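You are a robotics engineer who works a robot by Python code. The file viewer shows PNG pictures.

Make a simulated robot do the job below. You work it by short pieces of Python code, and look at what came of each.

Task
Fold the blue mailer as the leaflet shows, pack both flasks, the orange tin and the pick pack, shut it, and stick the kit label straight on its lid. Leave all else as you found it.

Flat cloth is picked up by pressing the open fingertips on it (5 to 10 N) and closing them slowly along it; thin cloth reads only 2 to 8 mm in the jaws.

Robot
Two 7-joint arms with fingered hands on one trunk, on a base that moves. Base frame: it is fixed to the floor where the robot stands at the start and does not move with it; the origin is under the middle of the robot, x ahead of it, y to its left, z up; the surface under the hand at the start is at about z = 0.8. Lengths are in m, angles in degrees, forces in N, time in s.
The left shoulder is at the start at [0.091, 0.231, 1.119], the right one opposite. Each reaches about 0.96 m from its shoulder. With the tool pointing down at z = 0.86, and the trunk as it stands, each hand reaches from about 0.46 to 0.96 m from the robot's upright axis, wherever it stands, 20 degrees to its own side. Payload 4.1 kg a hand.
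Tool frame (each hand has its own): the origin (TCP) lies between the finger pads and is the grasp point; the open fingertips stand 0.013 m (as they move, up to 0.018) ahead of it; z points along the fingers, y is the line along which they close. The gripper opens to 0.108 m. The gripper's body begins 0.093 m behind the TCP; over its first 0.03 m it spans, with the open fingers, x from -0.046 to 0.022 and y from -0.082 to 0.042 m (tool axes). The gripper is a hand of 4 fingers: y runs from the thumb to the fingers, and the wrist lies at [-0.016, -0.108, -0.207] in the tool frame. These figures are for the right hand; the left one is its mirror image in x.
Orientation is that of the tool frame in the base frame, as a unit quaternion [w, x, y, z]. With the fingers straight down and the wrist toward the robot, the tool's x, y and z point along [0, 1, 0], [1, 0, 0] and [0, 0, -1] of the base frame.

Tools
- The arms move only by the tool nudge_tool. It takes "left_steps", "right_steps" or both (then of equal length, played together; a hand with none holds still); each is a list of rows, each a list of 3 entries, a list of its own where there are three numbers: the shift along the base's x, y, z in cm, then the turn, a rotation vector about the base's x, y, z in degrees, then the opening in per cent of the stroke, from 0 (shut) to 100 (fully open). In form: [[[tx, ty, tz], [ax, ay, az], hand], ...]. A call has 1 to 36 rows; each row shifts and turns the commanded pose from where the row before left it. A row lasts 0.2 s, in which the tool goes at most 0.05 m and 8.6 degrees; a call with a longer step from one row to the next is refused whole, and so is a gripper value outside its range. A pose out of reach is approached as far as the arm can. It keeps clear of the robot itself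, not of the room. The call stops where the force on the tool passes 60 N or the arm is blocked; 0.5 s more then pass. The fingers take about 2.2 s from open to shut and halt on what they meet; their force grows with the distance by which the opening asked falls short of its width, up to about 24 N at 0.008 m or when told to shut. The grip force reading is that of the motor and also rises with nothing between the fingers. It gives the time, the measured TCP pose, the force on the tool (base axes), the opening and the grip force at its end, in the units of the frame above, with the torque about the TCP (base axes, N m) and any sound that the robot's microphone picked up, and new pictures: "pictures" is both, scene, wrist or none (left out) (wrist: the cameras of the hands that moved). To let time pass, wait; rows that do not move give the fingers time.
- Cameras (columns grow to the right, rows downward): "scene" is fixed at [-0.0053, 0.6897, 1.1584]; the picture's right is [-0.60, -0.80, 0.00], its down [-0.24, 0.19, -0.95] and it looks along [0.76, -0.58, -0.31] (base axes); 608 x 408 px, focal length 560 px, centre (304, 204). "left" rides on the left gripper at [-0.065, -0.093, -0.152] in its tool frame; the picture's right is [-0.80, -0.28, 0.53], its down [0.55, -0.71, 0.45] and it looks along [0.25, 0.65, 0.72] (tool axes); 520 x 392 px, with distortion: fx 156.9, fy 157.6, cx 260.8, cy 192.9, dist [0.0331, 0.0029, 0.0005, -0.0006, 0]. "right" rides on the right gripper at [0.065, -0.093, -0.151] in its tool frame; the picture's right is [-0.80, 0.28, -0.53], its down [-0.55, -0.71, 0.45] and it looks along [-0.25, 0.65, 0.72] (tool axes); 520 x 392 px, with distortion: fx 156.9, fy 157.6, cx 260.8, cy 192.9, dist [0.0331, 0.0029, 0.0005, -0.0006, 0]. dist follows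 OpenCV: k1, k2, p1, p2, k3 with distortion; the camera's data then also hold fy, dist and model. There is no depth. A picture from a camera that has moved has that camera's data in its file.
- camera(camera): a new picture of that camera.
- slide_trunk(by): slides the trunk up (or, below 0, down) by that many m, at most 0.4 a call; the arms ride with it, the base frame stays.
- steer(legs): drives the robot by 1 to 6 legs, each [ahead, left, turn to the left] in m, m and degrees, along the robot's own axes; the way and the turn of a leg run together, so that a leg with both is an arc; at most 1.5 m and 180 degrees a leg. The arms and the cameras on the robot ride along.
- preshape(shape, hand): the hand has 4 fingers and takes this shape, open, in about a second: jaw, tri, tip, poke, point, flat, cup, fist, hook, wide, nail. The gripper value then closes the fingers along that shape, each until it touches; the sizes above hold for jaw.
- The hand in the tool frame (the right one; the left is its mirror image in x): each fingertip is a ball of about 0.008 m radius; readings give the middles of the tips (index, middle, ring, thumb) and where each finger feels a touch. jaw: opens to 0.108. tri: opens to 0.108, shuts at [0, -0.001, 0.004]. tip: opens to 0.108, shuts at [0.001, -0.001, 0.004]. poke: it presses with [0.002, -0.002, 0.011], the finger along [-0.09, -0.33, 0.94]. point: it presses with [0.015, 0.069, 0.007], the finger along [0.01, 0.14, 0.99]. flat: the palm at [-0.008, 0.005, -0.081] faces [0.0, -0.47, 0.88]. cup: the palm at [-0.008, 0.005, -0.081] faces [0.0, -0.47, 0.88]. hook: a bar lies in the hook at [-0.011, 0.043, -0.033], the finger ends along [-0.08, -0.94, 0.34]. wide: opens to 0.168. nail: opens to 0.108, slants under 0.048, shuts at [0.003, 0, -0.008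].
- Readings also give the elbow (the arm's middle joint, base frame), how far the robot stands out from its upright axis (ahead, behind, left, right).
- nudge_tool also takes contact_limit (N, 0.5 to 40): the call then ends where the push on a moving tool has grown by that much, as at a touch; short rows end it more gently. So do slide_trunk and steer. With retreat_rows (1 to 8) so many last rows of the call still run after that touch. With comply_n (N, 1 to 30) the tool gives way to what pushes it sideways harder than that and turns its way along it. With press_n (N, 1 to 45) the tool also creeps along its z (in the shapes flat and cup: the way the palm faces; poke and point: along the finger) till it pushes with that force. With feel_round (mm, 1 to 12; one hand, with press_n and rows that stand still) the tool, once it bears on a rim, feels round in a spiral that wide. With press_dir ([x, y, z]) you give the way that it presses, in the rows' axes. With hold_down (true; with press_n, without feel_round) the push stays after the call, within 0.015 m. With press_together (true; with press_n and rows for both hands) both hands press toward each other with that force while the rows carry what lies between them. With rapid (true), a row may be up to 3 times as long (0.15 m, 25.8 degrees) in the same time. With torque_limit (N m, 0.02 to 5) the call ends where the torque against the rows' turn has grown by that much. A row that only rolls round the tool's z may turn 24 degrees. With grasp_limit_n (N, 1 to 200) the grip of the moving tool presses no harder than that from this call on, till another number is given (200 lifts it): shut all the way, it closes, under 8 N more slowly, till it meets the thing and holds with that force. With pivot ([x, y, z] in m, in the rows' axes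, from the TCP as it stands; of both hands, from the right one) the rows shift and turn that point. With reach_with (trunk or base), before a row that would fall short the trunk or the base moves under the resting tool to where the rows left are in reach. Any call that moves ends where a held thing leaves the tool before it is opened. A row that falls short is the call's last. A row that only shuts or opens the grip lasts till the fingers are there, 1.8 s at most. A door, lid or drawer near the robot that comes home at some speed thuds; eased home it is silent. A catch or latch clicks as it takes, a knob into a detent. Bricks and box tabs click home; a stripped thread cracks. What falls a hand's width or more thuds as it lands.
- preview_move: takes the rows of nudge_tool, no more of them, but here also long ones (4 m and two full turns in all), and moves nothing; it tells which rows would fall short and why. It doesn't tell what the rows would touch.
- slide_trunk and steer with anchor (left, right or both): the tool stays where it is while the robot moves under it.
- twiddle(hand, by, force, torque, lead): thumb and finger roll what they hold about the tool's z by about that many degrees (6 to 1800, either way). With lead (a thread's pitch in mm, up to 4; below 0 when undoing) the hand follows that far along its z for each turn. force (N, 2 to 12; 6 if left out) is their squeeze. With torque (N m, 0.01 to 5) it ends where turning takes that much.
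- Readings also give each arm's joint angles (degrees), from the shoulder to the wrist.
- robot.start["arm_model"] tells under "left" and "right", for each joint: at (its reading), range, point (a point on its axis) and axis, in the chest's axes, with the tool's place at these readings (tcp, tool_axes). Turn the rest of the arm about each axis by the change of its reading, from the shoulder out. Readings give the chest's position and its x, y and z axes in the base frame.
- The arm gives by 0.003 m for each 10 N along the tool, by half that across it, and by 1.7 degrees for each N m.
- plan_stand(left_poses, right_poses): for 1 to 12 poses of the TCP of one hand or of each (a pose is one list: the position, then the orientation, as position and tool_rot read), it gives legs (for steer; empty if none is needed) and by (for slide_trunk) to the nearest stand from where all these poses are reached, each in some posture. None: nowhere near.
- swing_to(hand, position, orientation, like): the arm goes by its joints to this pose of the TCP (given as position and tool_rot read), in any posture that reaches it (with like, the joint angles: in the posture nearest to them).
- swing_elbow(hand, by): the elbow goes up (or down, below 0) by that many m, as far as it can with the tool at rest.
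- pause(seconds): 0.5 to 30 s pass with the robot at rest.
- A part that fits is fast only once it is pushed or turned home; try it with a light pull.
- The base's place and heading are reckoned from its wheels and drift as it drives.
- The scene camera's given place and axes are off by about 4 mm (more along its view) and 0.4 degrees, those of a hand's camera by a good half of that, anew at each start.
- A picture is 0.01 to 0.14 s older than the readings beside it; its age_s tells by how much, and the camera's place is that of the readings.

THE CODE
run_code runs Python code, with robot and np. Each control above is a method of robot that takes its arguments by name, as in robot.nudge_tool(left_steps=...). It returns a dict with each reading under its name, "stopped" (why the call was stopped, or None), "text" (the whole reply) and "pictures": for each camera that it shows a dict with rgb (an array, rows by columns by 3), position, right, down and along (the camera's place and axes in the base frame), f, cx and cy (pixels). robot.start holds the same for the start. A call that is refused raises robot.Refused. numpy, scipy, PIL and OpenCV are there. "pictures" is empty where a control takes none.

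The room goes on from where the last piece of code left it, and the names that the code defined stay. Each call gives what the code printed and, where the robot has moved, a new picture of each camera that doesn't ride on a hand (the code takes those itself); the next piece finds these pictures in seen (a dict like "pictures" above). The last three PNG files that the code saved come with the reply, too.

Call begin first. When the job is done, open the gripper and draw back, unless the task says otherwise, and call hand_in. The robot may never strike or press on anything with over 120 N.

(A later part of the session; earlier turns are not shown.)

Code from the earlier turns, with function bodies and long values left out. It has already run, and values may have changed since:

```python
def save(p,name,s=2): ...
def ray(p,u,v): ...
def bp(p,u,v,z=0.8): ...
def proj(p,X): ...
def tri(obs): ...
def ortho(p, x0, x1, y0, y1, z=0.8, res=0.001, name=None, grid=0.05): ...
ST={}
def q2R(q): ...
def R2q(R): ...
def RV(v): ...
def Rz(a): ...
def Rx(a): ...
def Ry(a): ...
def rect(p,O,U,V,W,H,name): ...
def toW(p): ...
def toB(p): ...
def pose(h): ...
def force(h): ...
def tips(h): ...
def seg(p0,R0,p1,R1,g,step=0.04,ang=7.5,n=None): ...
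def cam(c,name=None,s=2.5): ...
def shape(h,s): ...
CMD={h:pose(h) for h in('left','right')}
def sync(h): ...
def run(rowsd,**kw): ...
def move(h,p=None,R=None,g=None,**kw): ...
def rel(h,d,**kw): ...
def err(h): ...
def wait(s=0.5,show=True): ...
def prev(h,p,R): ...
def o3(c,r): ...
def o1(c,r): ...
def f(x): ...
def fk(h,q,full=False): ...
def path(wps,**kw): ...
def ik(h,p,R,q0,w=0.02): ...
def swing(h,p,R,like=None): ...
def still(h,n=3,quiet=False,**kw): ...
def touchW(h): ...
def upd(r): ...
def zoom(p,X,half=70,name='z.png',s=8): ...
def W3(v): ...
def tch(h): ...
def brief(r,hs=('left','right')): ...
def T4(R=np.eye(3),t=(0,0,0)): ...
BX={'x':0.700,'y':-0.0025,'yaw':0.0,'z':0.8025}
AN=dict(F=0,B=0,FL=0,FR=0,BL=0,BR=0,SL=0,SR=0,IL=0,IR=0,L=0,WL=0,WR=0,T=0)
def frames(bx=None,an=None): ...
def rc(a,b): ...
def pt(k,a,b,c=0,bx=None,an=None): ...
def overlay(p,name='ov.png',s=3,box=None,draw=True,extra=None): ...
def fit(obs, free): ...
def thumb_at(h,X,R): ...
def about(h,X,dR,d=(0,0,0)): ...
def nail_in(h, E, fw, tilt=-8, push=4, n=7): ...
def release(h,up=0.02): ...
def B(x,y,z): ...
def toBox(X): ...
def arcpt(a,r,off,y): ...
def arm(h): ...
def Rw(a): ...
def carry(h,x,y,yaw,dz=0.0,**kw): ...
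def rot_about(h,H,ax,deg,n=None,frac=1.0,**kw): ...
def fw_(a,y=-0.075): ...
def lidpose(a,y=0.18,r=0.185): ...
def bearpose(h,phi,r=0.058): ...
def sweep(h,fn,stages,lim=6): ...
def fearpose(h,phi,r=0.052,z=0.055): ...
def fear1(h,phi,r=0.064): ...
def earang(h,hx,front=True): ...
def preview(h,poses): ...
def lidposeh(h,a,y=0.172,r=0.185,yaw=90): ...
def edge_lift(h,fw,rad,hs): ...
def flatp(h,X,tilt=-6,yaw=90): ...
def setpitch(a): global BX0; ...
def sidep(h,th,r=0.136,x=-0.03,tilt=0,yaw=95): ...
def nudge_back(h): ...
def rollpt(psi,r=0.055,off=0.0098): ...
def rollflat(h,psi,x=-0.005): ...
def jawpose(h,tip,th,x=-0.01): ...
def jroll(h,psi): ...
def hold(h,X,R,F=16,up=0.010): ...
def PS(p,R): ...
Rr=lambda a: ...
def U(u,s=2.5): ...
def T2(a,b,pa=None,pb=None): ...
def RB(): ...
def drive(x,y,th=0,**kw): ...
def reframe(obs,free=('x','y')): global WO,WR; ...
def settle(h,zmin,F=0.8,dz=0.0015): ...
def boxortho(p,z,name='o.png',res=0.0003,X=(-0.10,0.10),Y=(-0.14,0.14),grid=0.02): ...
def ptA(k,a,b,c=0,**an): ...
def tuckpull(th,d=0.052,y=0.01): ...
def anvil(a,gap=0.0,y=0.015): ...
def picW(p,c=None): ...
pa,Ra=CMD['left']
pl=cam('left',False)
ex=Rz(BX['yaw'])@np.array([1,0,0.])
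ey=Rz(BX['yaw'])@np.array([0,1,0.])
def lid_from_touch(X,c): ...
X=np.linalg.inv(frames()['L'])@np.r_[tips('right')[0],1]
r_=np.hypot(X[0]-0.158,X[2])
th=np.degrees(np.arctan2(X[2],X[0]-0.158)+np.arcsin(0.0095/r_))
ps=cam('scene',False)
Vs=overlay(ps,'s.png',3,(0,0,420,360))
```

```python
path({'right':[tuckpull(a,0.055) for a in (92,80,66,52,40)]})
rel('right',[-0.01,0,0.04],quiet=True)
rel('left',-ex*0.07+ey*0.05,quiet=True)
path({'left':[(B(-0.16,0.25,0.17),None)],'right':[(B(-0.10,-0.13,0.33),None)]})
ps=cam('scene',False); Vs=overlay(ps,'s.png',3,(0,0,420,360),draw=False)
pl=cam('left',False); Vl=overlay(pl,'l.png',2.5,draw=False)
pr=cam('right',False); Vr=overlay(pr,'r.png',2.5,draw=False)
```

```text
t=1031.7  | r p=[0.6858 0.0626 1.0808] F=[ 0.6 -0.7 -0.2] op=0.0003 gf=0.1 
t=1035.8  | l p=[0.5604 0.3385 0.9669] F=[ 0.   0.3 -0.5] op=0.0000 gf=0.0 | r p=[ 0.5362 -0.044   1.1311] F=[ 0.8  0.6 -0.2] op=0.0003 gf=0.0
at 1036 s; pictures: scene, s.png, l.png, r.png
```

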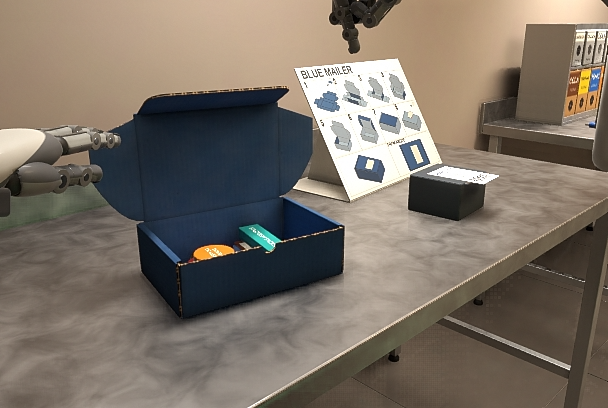

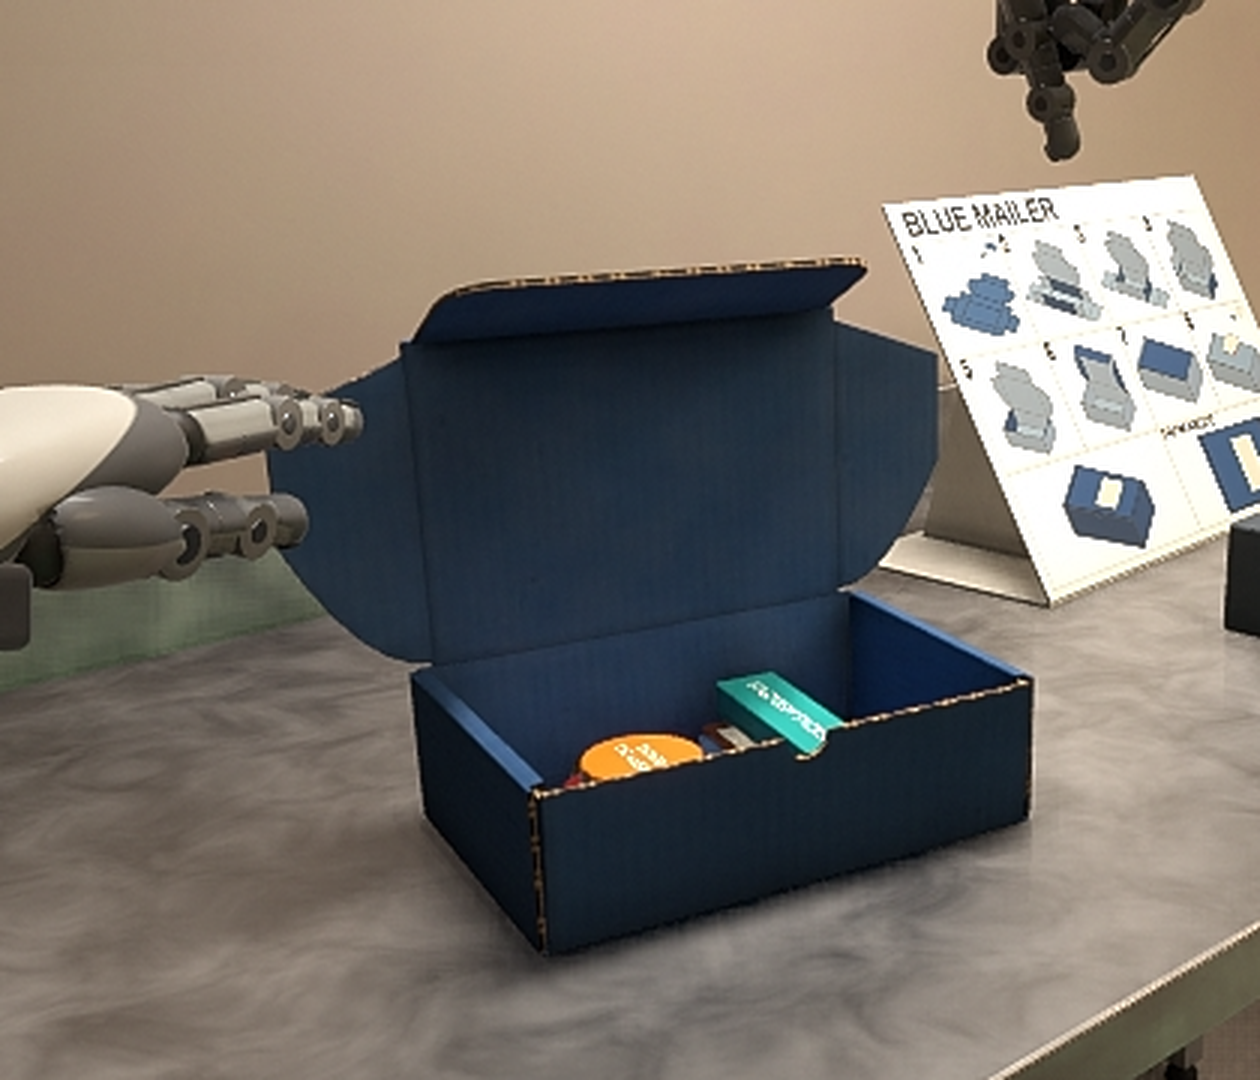

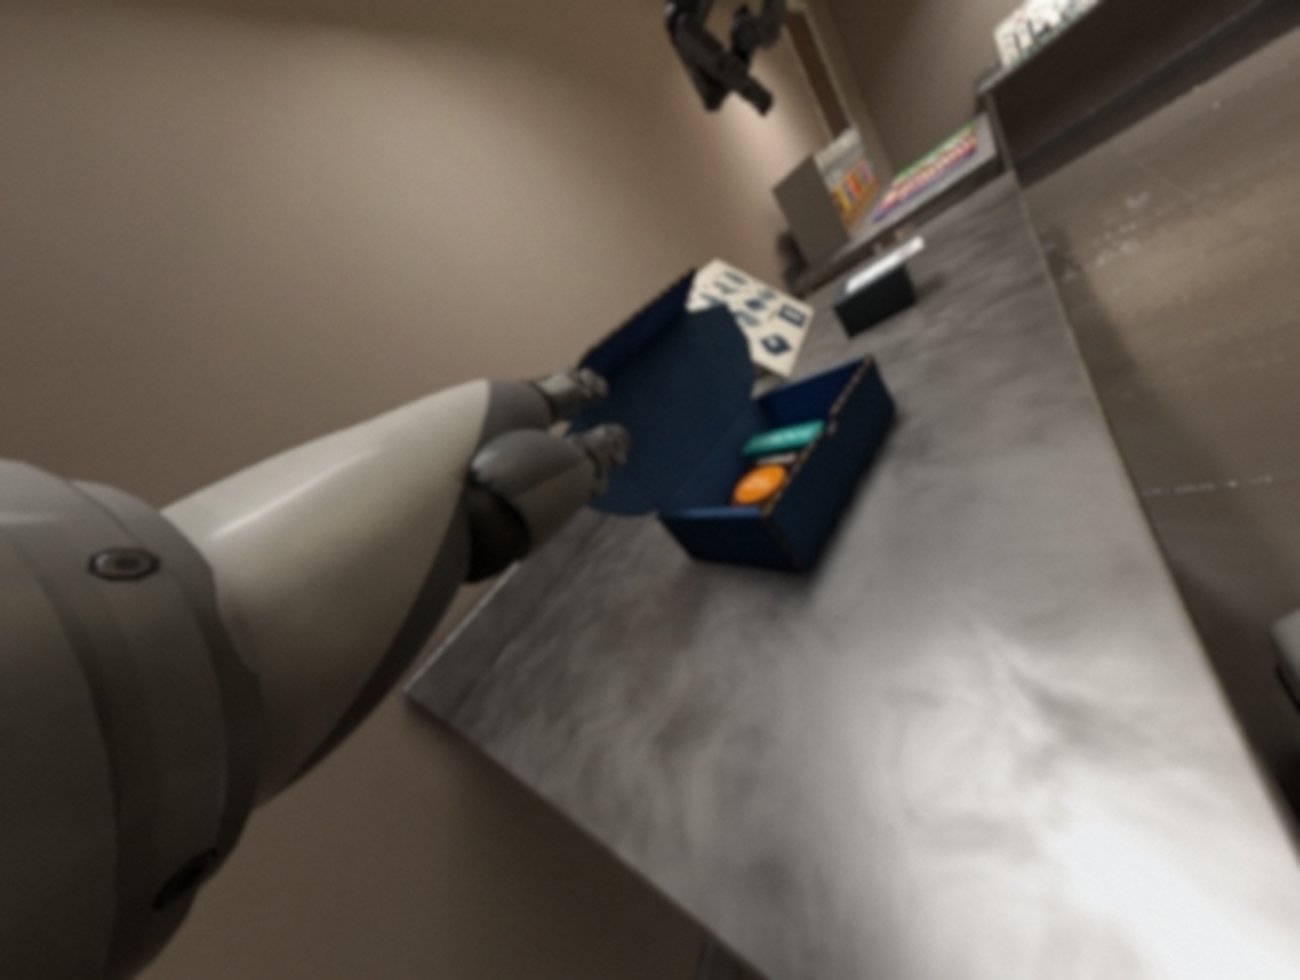

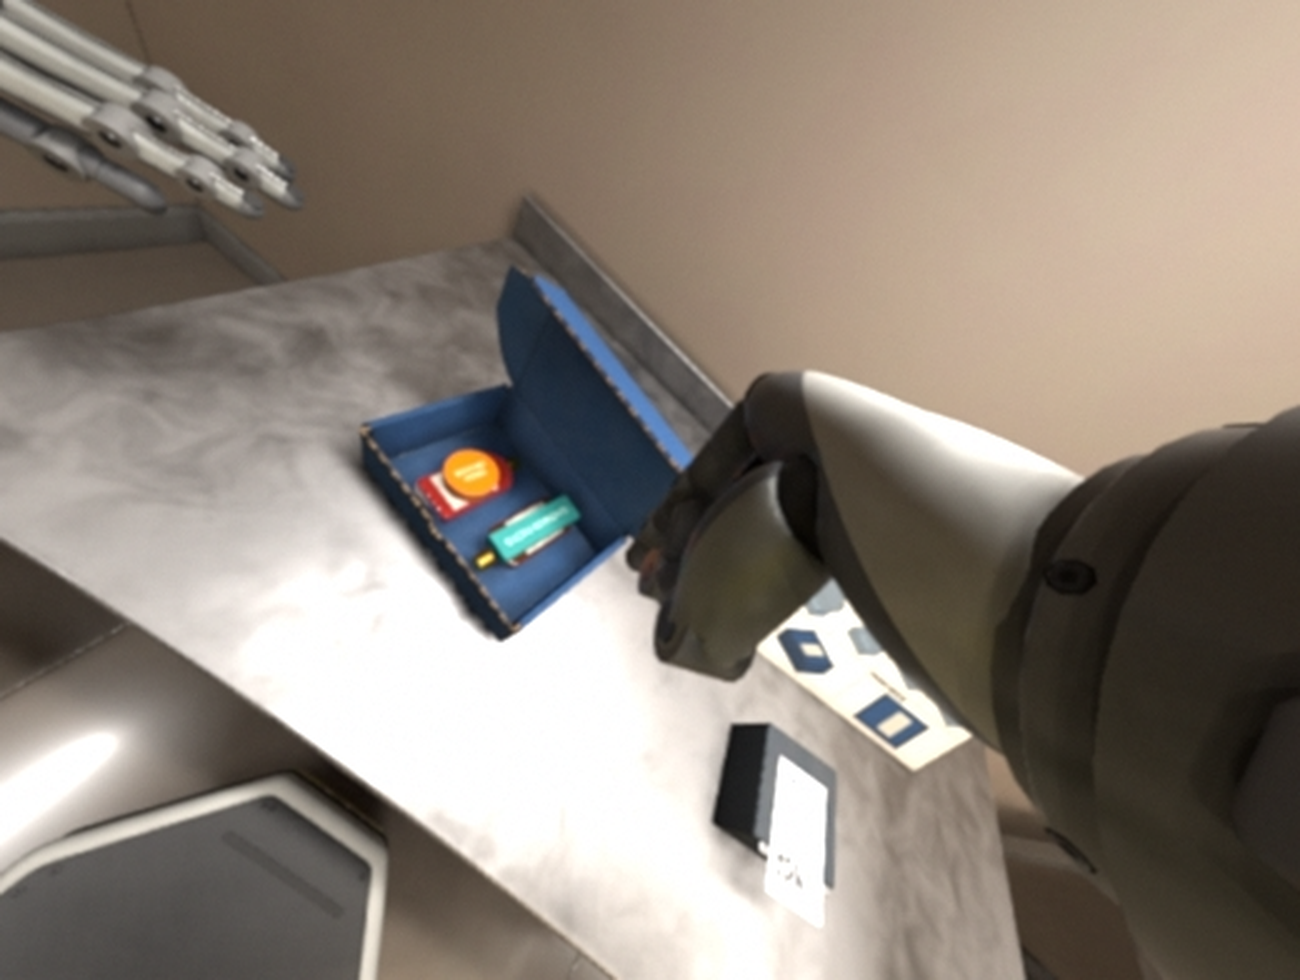

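```python
AN['T']=60; AN['L']=-1
fit([(Vs,'base',-0.081,0.1255,543,952),(Vs,'base',-0.081,-0.1255,1028,820),(Vs,'F',0.076,-0.123,538,795),(Vs,'F',0.076,0.123,1031,680),(Vs,'SL',0.0765,-0.081,412,675),(Vs,'base',0.081,0.1255,424,817),(Vs,'L',0.158,-0.114,833,309),(Vs,'L',0.158,0.114,401,345),(Vs,'WR',0.067,0.13,937,355),(Vs,'T',0.068,-0.095,860,260),(Vs,'T',0.068,0.095,455,292),
 (Vr,'F',0.076,-0.123,364,429),(Vr,'F',0.076,0.123,512,633),(Vr,'WL',0.067,-0.13,514,268),(Vr,'SL',0.0765,-0.081,508,385)],['x','y','yaw','L','T','WL','WR'])
ex=Rz(BX['yaw'])@np.array([1,0,0.]); ey=Rz(BX['yaw'])@np.array([0,1,0.])
move('right',B(-0.17,-0.22,0.25),None,quiet=True); shape('right','flat'); wait(1.0,False)
MT={h:np.array(ST[h+'_fingertips'][1]) for h in('left','right')}; print(MT)
def shake(h,X,s,pitch=0):
    sg=1 if h=='left' else -1; s=np.radians(s); t=np.radians(pitch)
    e1=ex*np.cos(t)-np.array([0,0,1.])*np.sin(t)
    f=np.cos(s)*e1-sg*np.sin(s)*ey; n=-np.sin(s)*e1-sg*np.cos(s)*ey
    y=0.848*f-0.53*n; z=0.53*f+0.848*n; y/=np.linalg.norm(y); z/=np.linalg.norm(z)
    R=np.c_[np.cross(y,z),y,z]; return X-R@MT[h],R
def wingedge(h,th,dl,s=15,a=0.116,out=0.0,pitch=10,ov=0.028):
    sg=1 if h=='left' else -1; t=np.radians(th); S=np.radians(s)
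    u=0.0675*np.cos(t)+0.009*np.cos(S)-ov*np.sin(S)+out; fw=0.0675*np.sin(t)+dl-0.009*np.sin(S)-ov*np.cos(S)
    return shake(h,pt('L',a,sg*(0.114+u),fw),s,pitch)
for h in('left','right'):
    preview(h,[wingedge(h,0,0.05,out=0.04),wingedge(h,0,0),wingedge(h,45,0.01),wingedge(h,75,0.01)])
    print(ST[h+'_joint angles'])
```

```text
{'x': 660.7, 'y': 61.9, 'yaw': -12.9, 'L': -6.1, 'T': 69.7, 'WL': 2.1, 'WR': 1.0} res [-1.4  0.8 -0.2  0.  -0.5 -0.9  0.7  0.2  0.  -1.7  0.8 -0.8 -1.7 -1.5 -1.1 -1.8  0.2 -2.6 -2.1  0.6  6.4 -1.5 -2.  -1.2 -0.6 -0.1  0.1 -2.5 -0.4 -0.5]
t=1039.3  | r p=[ 0.5149 -0.0619  1.111 ] F=[0.1 0.1 0.7] op=0.0003 gf=0.0 
[[ 0.0096  0.1001 -0.0211]
 [-0.0115  0.1109 -0.0177]
 [-0.0355  0.0988 -0.0201]
 [ 0.0144  0.0519 -0.0291]]
{'left': array([ 0.0104,  0.115 , -0.0202]), 'right': array([-0.0099,  0.1134, -0.0204])}
every row is in reach
left fingertips at the last pose, as now bent (base frame): [[0.712, 0.449, 1.021], [0.719, 0.445, 0.995], [0.705, 0.449, 0.973], [0.662, 0.441, 1.03]]
[50.0, 105.0, -99.1, 115.1, 30.0, 37.6, 33.3]
right hand would fall short: row 1, 2, 3, 4 (row 1: joint 3, 4 at its end (1 is at the shoulder); short by 0.119 m and 96.0 degrees; another posture of the arm reaches the last pose; with reach_with the robot looks for a place from which the rows are in reach)
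right fingertips at the last pose, as now bent (base frame): [[0.686, 0.182, 1.022], [0.695, 0.179, 0.997], [0.68, 0.178, 0.975], [0.64, 0.194, 1.032]]
[160.6, 25.5, -146.8, 144.1, 29.2, -23.6, 165.0]
at 1040 s; pictures: scene
```

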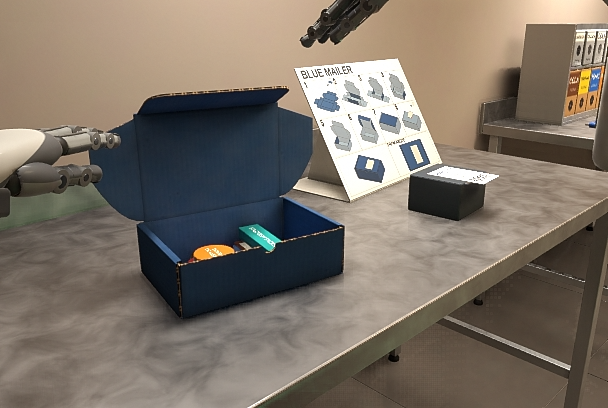

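```python
AN['T']=64; AN['WL']=AN['WR']=0
drive(-0.04,0.10,-7)
for h,q0 in(('left',[20,25,-10,95,0,0,0]),('right',[20,25,-10,95,0,0,0])):
    for ps_ in (wingedge(h,0,0.06,out=0.05),wingedge(h,0,0),wingedge(h,75,0.01)):
        best=[]
        for q5 in(-90,0,90):
            for q7 in (-90,0,90):
                q=np.array(q0,float); q[4]=q5;q[6]=q7
                s,e=ik(h,*ps_,q,w=0.05)
                if e<1: best.append(s.round(0))
        print(h,len(best)); 
    for b in best: print(b, fk(h,b,True)[2][3].round(2))
    print(ST[h+'_joint angles'])
```

```text
t=1042.3  | l p=[0.4936 0.4612 0.9658] F=[ 0.1  1.2 -0.8] op=0.0000 gf=0.1 | r p=[0.4019 0.068  1.1113] F=[-0.6 -0.7  0.1] op=0.0003 gf=0.1 
robot [-0.0282  0.1028  0.    ] -6.9
left 9
left 9
left 9
[  20.   42.  -23.   98.  -92.   22. -125.] [0.25 0.56 0.97]
[  40.   63.  -51.  104. -142.    3.  -51.] [0.32 0.62 1.12]
[ 26.  53. -47. 109.  -9.  -8. 160.] [0.27 0.59 1.02]
[  28.   55.  -45.  100.  -63.    2. -143.] [0.28 0.6  1.04]
[ 13.  18.  -7. 119.  52. -49.  75.] [0.2  0.43 0.88]
[ 19.  44. -32. 117.  34. -22. 110.] [0.24 0.56 0.97]
[ 48.  67. -61. 114. 164.  14.   8.] [0.33 0.62 1.16]
[ 13.  17.  -6. 119.  52. -51.  73.] [0.2  0.43 0.88]
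[ 15.  32. -19. 118.  47. -35.  89.] [0.22 0.51 0.92]
[50.0, 105.1, -99.1, 115.2, 30.0, 37.6, 33.4]
right 9
right 9
right 9
[  13.   18.  -10.  112. -144.   39.  -95.] [ 0.12 -0.26  0.89]
[  23.   38.  -27.  116. -162.   35.  -55.] [ 0.16 -0.37  0.96]
[ 16.  26. -37. 118.  -5. -36. 132.] [ 0.13 -0.3   0.9 ]
[  12.   12.   -6.  111. -141.   41. -104.] [ 0.12 -0.22  0.87]
[  8. -14.  -6. 123.  21. -57.  68.] [ 0.1  -0.05  0.87]
[ 11.  14. -27. 121.   7. -42. 108.] [ 0.11 -0.22  0.87]
[ 57.  57. -73. 124. 164.  48.   9.] [ 0.27 -0.43  1.16]
[  9. -18.  -3. 123.  21. -60.  64.] [ 0.11 -0.03  0.88]
[  9.   4. -19. 122.  14. -47.  92.] [ 0.1  -0.16  0.86]
[160.7, 25.2, -146.8, 144.0, 29.4, -23.6, 165.0]
at 1042 s; pictures: scene
```

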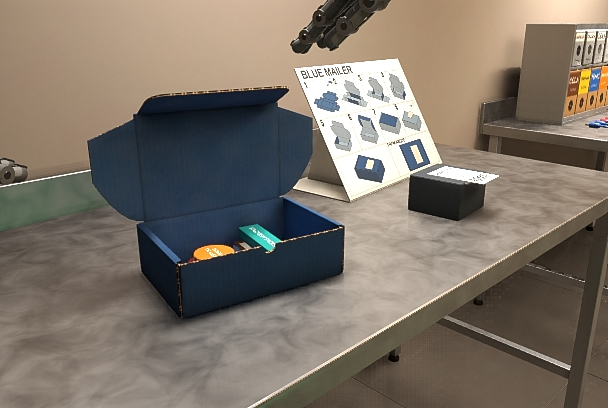

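```python
p,R=wingedge('right',0,0.06,out=0.05); print(p)
pt_=np.array([0.44,-0.20,1.08])
q,e=ik('right',pt_,R,np.array([11,14,-27,121,7,-42,108.]),w=0.05); print(q.round(0),e)
swing('right',pt_,R,like=q)
pl_,Rl_=wingedge('left',0,0.06,out=0.05); print(pl_)
preview('left',[(pl_,Rl_)]); preview('right',[(p,R)])
```

```text
[ 0.5824 -0.1051  1.0243]
[-13.  49.  -5. 142.  32. -28. 113.] 0.09123476035043426
t=1050.5  | r p=[ 0.4403 -0.1999  1.081 ] F=[-0.2 -0.5  0.5] op=0.0003 gf=0.0 
[-66.6, 133.1, 27.1, 143.1, 126.0, 58.5, 60.2]
[0.6611 0.2465 1.0251]
every row is in reach
left fingertips at the last pose, as now bent (base frame): [[0.738, 0.545, 1.023], [0.744, 0.542, 0.997], [0.731, 0.545, 0.975], [0.688, 0.538, 1.032]]
right hand would fall short: row 1 (row 1: joint 1, 2 at its end (1 is at the shoulder); short by 0.14 m and 0.0 degrees; another posture of the arm reaches the last pose; with reach_with the robot looks for a place from which the rows are in reach)
right fingertips at the last pose, as now bent (base frame): [[0.693, 0.081, 1.021], [0.701, 0.078, 0.996], [0.687, 0.077, 0.974], [0.647, 0.092, 1.031]]
at 1050 s; pictures: scene
```

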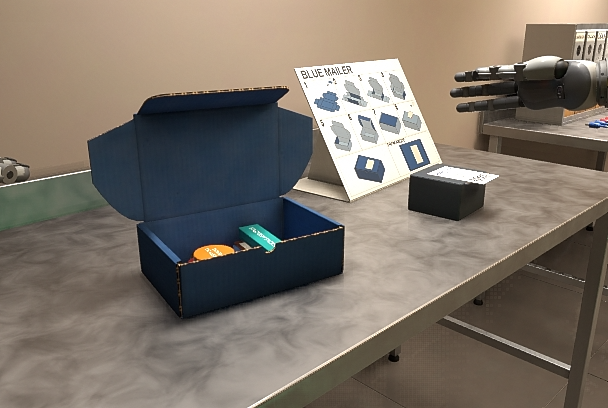

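```python
pt_=np.array([0.53,-0.16,1.04])
q,e=ik('right',pt_,R,np.array([15,28,-30,115,7,-35,115.]),w=0.05); print(q.round(0),e,fk('right',q,True)[2][3])
try:
    swing('right',pt_,R,like=q)
except Exception as E: print(E)
preview('right',[(p,R),wingedge('right',0,0),wingedge('right',75,0.01)])
```

```text
[  2.  44. -20. 129.  18. -27. 121.] 0.031709411181951086 [ 0.029  -0.4002  0.9518]
t=1054.8  | r p=[ 0.5294 -0.1595  1.0397] F=[-0.4 -0.5 -0.5] op=0.0003 gf=0.1 
[61.5, 82.2, -87.8, 134.5, 143.7, 41.1, 34.6]
every row is in reach
right fingertips at the last pose, as now bent (base frame): [[0.687, 0.182, 1.022], [0.696, 0.179, 0.997], [0.681, 0.178, 0.975], [0.641, 0.193, 1.032]]
at 1055 s; pictures: scene
```

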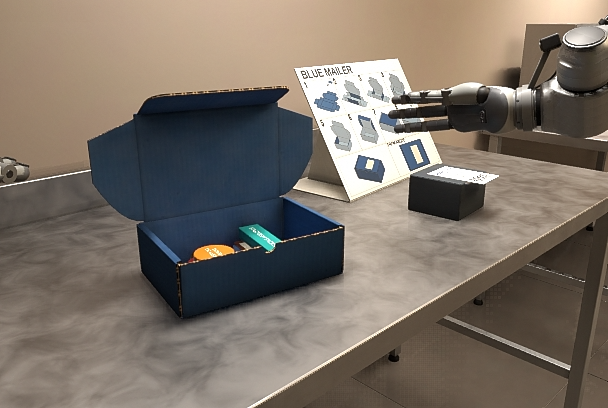

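```python
def wingface(h,phi,th=92,a=0.118,d=0.037,s=30,pitch=10,out=0.0):
    sg=1 if h=='left' else -1; t=np.radians(th)
    X=ptA('L',a,sg*(0.114+d*np.cos(t)+0.0095*np.sin(t)+out),d*np.sin(t)-0.0095*np.cos(t),L=180-phi-AN['B'])
    return shake(h,X,s,pitch)
for h in('left','right'):
    preview(h,[wingedge(h,0,0.06,out=0.05),wingedge(h,0,0),wingedge(h,45,0.01),wingedge(h,75,0.01),wingface(h,85),wingface(h,60,pitch=20),wingface(h,33,pitch=30)])
move('left',pl_-ex*0.06+ey*0.03,Rl_)
path({h:[wingedge(h,0,0.06,out=0.05)] for h in('left','right')})
path({h:[wingedge(h,0,0.0,out=0.025)] for h in('left','right')},contact_limit=2)
for h in('left','right'): print(ST[h+'_joint angles'],toW(ST[h+'_elbow']))
ps=cam('scene',False); Vs=overlay(ps,'s.png',3,(0,0,420,360),extra=np.r_[tips('left'),tips('right')])
pl=cam('left',False); Vl=overlay(pl,'l.png',3.5,(120,60,480,360))
pr=cam('right',False); Vr=overlay(pr,'r.png',3.5,(40,60,400,360))
```

```text
every row is in reach
left fingertips at the last pose, as now bent (base frame): [[0.639, 0.446, 0.938], [0.635, 0.441, 0.912], [0.616, 0.448, 0.896], [0.595, 0.452, 0.964]]
every row is in reach
right fingertips at the last pose, as now bent (base frame): [[0.613, 0.196, 0.937], [0.613, 0.198, 0.91], [0.592, 0.195, 0.894], [0.572, 0.195, 0.963]]
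t=1058.6  | l p=[0.6096 0.2878 1.0259] F=[ 0.3 -0.  -0.7] op=0.0000 gf=0.1 
t=1060.2  | l p=[0.6627 0.2444 1.0223] F=[0.8 0.9 0.4] op=0.0000 gf=0.0 | r p=[ 0.5821 -0.1058  1.0239] F=[-0.  -0.8 -0.6] op=0.0003 gf=0.0 
t=1063.3  | l p=[0.7156 0.2096 1.0202] F=[ 0.5 -0.7 -0.1] op=0.0000 gf=0.1 | r p=[ 0.6451 -0.0923  1.0222] F=[-0.  -0.3  0. ] op=0.0003 gf=0.0 
[64.2, 68.6, -87.4, 104.3, 104.7, 20.3, 74.2] [0.3612 0.598  1.2104]
[69.9, 64.2, -88.2, 116.5, 153.7, 39.5, 30.4] [ 0.2695 -0.4463  1.2212]
at 1063 s; pictures: scene, s.png, l.png, r.png
```

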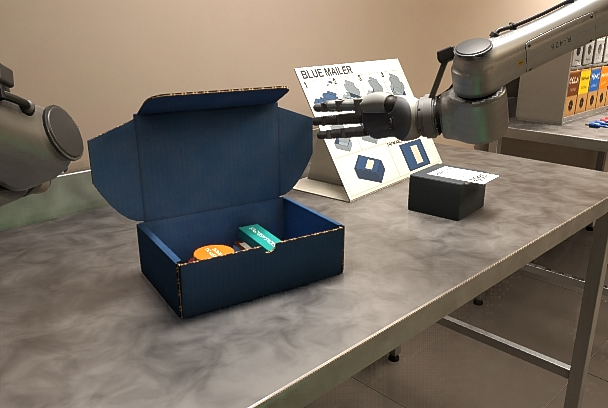

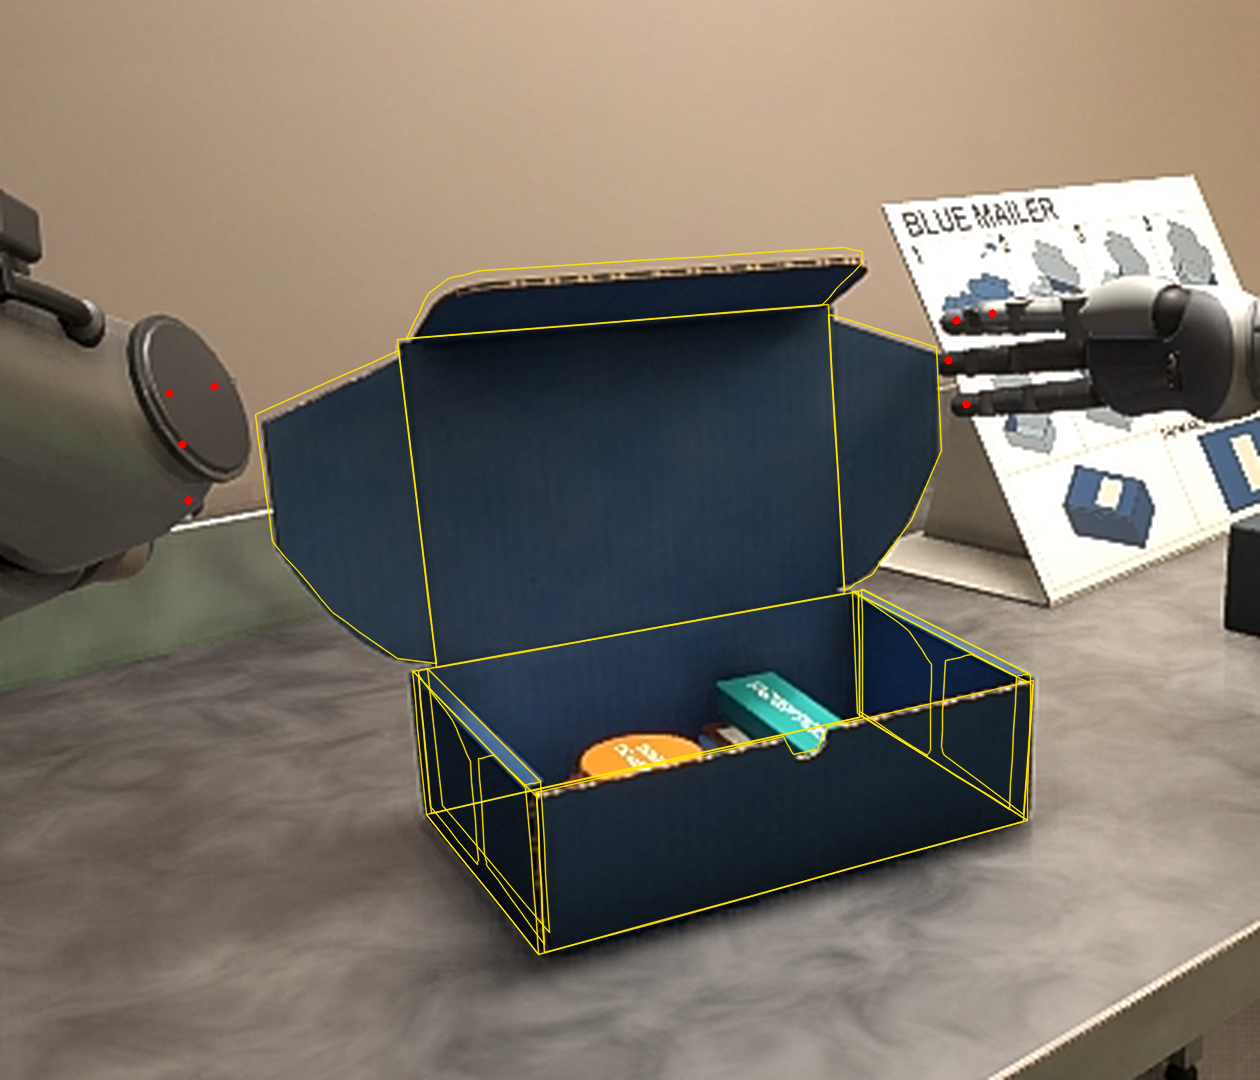

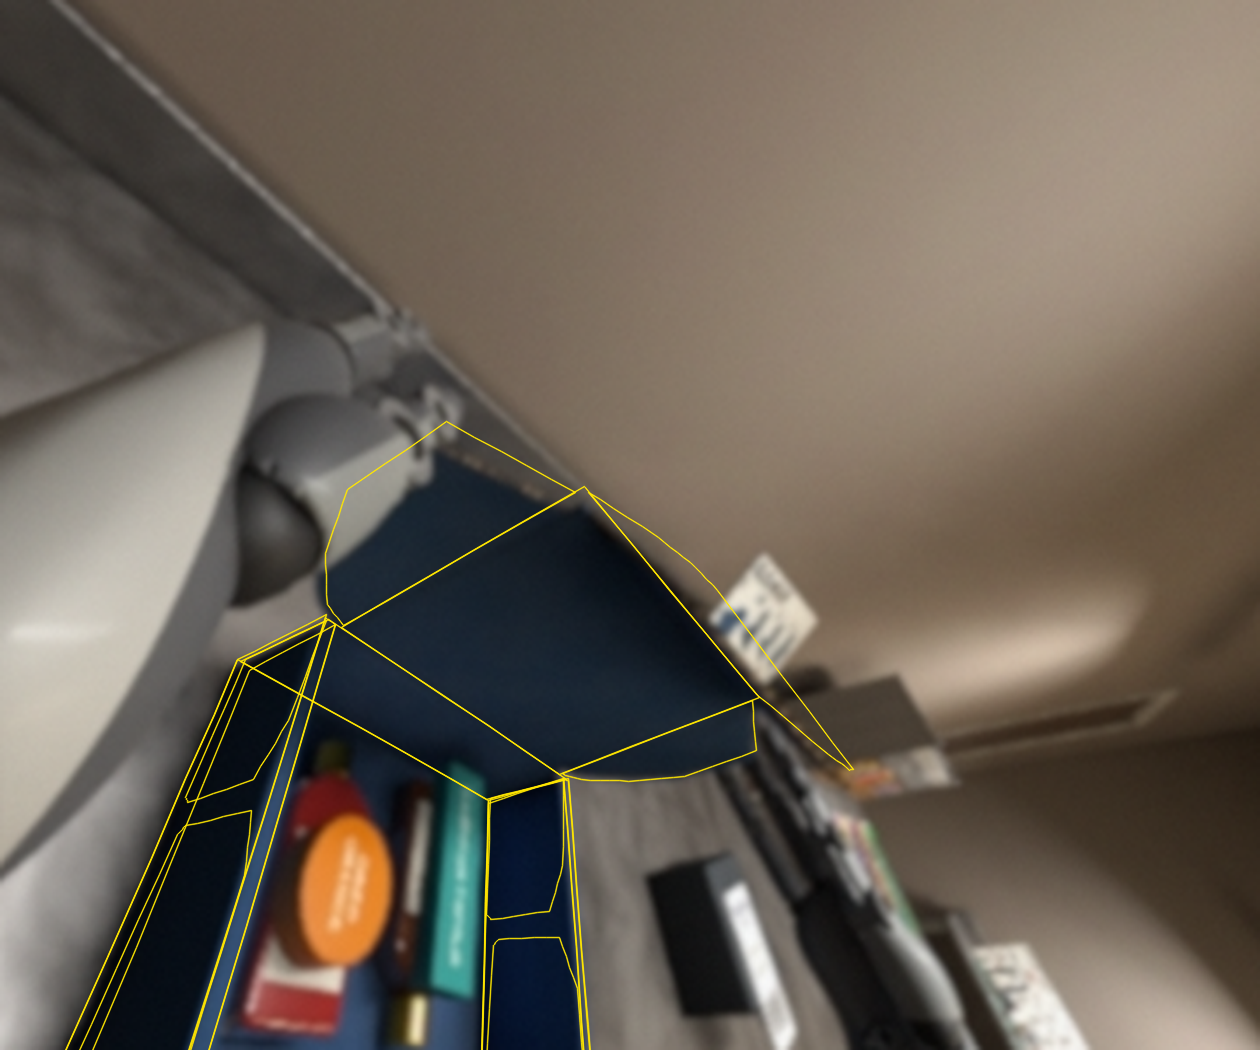

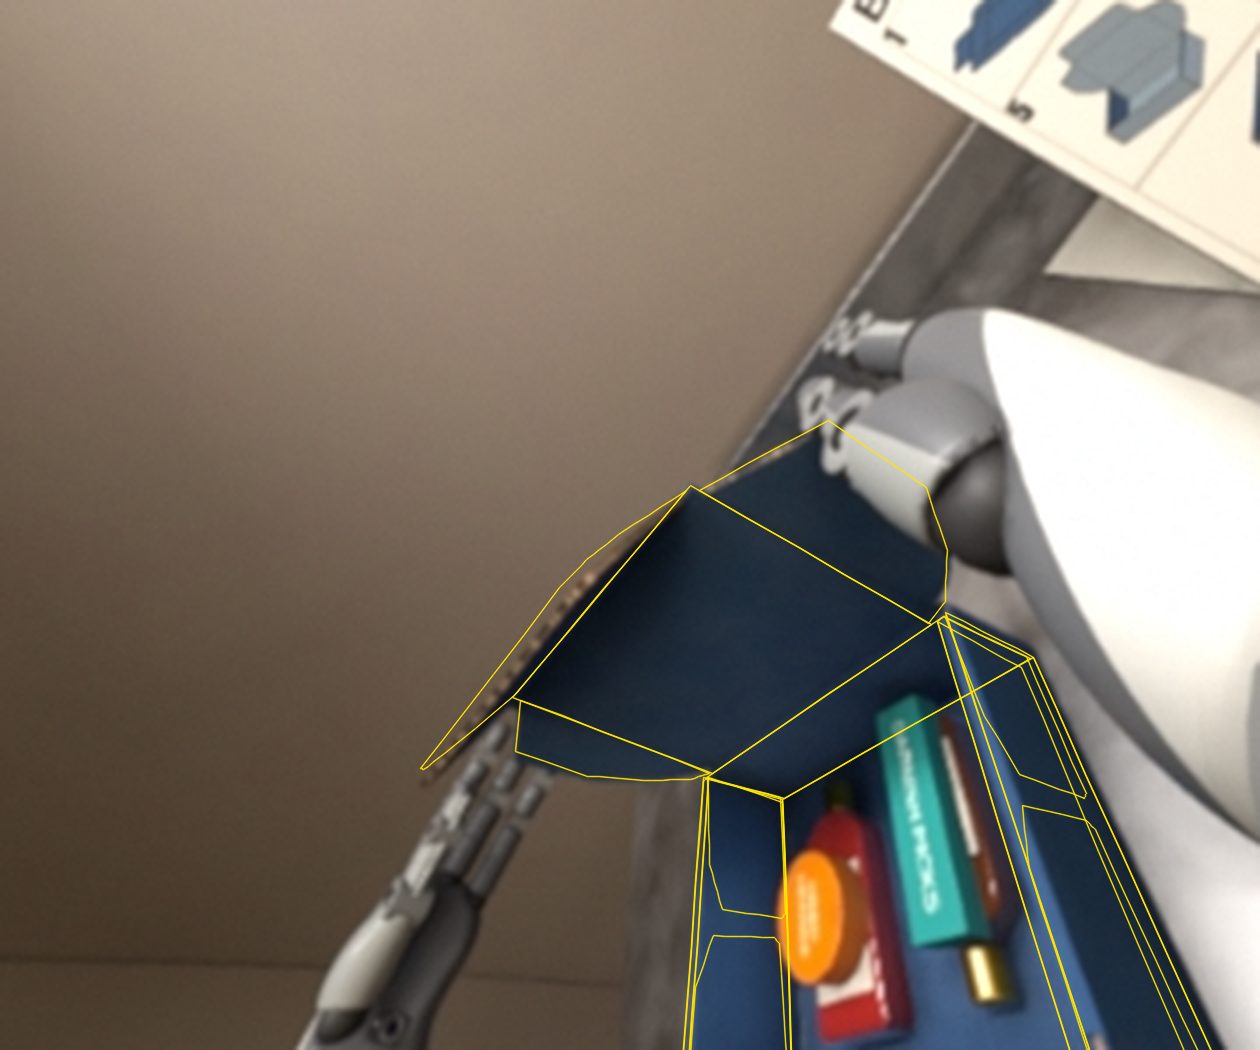

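```python
AN['T']=68
HS=('left','right'); off={h:0.010 for h in HS}
path({h:[wingedge(h,0,0,out=off[h],a=0.114)] for h in HS},contact_limit=2)
done={h:False for h in HS}
for k in range(10):
    for h in HS:
        if ST.get(h+'_touch') and any(t is not None for t in tch(h)): done[h]=True
        if not done[h]: off[h]-=0.002
    if all(done.values()): break
    path({h:[wingedge(h,0,0,out=off[h],a=0.114)] for h in HS},quiet=True)
    print(off,[ [None if t is None else toBox(t).round(4) for t in tch(h)] if ST.get(h+'_touch') else None for h in HS],force('left').round(1),force('right').round(1))
print(off,[toBox(tips(h)[1]).round(4) for h in HS], toBox(pt('L',0.114,0.1815)))
```

```text
t=1064.3  | l p=[0.7109 0.1942 1.017 ] F=[ 1.2  0.  -0.3] op=0.0000 gf=0.0 | r p=[ 0.6488 -0.0782  1.0181] F=[-0.8 -0.2  1.4] op=0.0003 gf=0.1 
{'left': 0.008, 'right': 0.008} [None, None] [ 0.1  0.6 -0.5] [ 0.1 -0.   0.1]
{'left': 0.006, 'right': 0.006} [None, None] [-0.9 -0.5  0.1] [ 0.6 -1.2  1.4]
{'left': 0.004, 'right': 0.004} [None, None] [ 0.2 -0.4  0.3] [-0.3 -0.2  0.1]
{'left': 0.002, 'right': 0.002} [None, None] [ 0.2 -0.4  0.7] [-0.   0.4  0.1]
{'left': 0.0, 'right': 0.0} [None, None] [-0.9 -0.5  0.3] [ 1.1  0.1 -0.4]
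{'left': -0.002, 'right': -0.002} [None, None] [-0.9 -0.1  0.4] [ 0.2 -0.6  0.4]
{'left': -0.004, 'right': -0.004} [None, None] [-0.3 -0.3  0.6] [ 0.2 -0.2  0.3]
{'left': -0.006, 'right': -0.006} [None, None] [-0.5 -0.4 -0.8] [-0.2 -1.4 -0.7]
{'left': -0.008, 'right': -0.008} [None, [None, None, array([ 0.0908, -0.1809,  0.1691]), None]] [0.6 0.4 0.3] [ 0.5 -1.4 -0.2]
{'left': -0.01, 'right': -0.008} [[None, None, array([0.082 , 0.1821, 0.1699]), None], [None, None, array([ 0.0908, -0.1802,  0.1688]), None]] [1.4 1.7 0. ] [ 0.1 -1.9 -0.3]
{'left': -0.01, 'right': -0.008} [array([0.1191, 0.173 , 0.1888]), array([ 0.1201, -0.1741,  0.1891])] [0.0903 0.1815 0.192 ]
at 1072 s; pictures: scene
```

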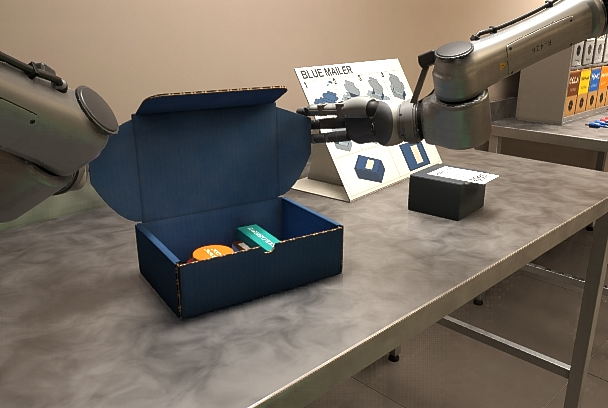

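```python
def wing_both(seq,lim=7,**kw):
    for th,dl in seq:
        o=np.interp(th,[0,35,70],[-0.0095,-0.008,-0.001])
        r=path({h:[wingedge(h,th,dl,out=o,a=0.114)] for h in HS},quiet=True)
        print(th,[[toBox(t).round(3) for t in tch(h) if t is not None] if ST.get(h+'_touch') else None for h in HS],(Rz(-BX['yaw'])@force('left')).round(1),(Rz(-BX['yaw'])@force('right')).round(1))
        if max(np.linalg.norm(force(h)) for h in HS)>lim: print('HALT'); break
wing_both([(3,0.006),(8,0.010),(15,0.010),(23,0.009),(31,0.007)])
AN['WL']=AN['WR']=30
ps=cam('scene',False); Vs=overlay(ps,'s.png',3,(0,0,420,360))
pl=cam('left',False); Vl=overlay(pl,'l.png',3.5,(120,60,480,360))
pr=cam('right',False); Vr=overlay(pr,'r.png',3.5,(40,60,400,360))
```

```text
3 [[array([0.071, 0.182, 0.17 ])], [array([ 0.081, -0.18 ,  0.17 ])]] [-0.3  1.5 -0.4] [-0.5 -2.1  0.1]
8 [[array([0.062, 0.181, 0.172])], [array([ 0.07, -0.18,  0.17])]] [ 0.5  1.4 -0.5] [ 1.  -1.1 -0.9]
15 [[array([0.051, 0.181, 0.173])], [array([ 0.061, -0.18 ,  0.172])]] [ 0.2  3.3 -1.2] [ 0.5 -2.4 -0.4]
23 [[array([0.043, 0.181, 0.174])], [array([ 0.056, -0.18 ,  0.171])]] [-0.4  4.  -1.4] [ 1.5 -4.5 -0.1]
31 [[array([0.033, 0.183, 0.176])], [array([ 0.05 , -0.177,  0.172])]] [-0.5  7.   0.4] [ 0.3 -6.5 -1.5]
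HALT
at 1075 s; pictures: scene, s.png, l.png, r.png
```

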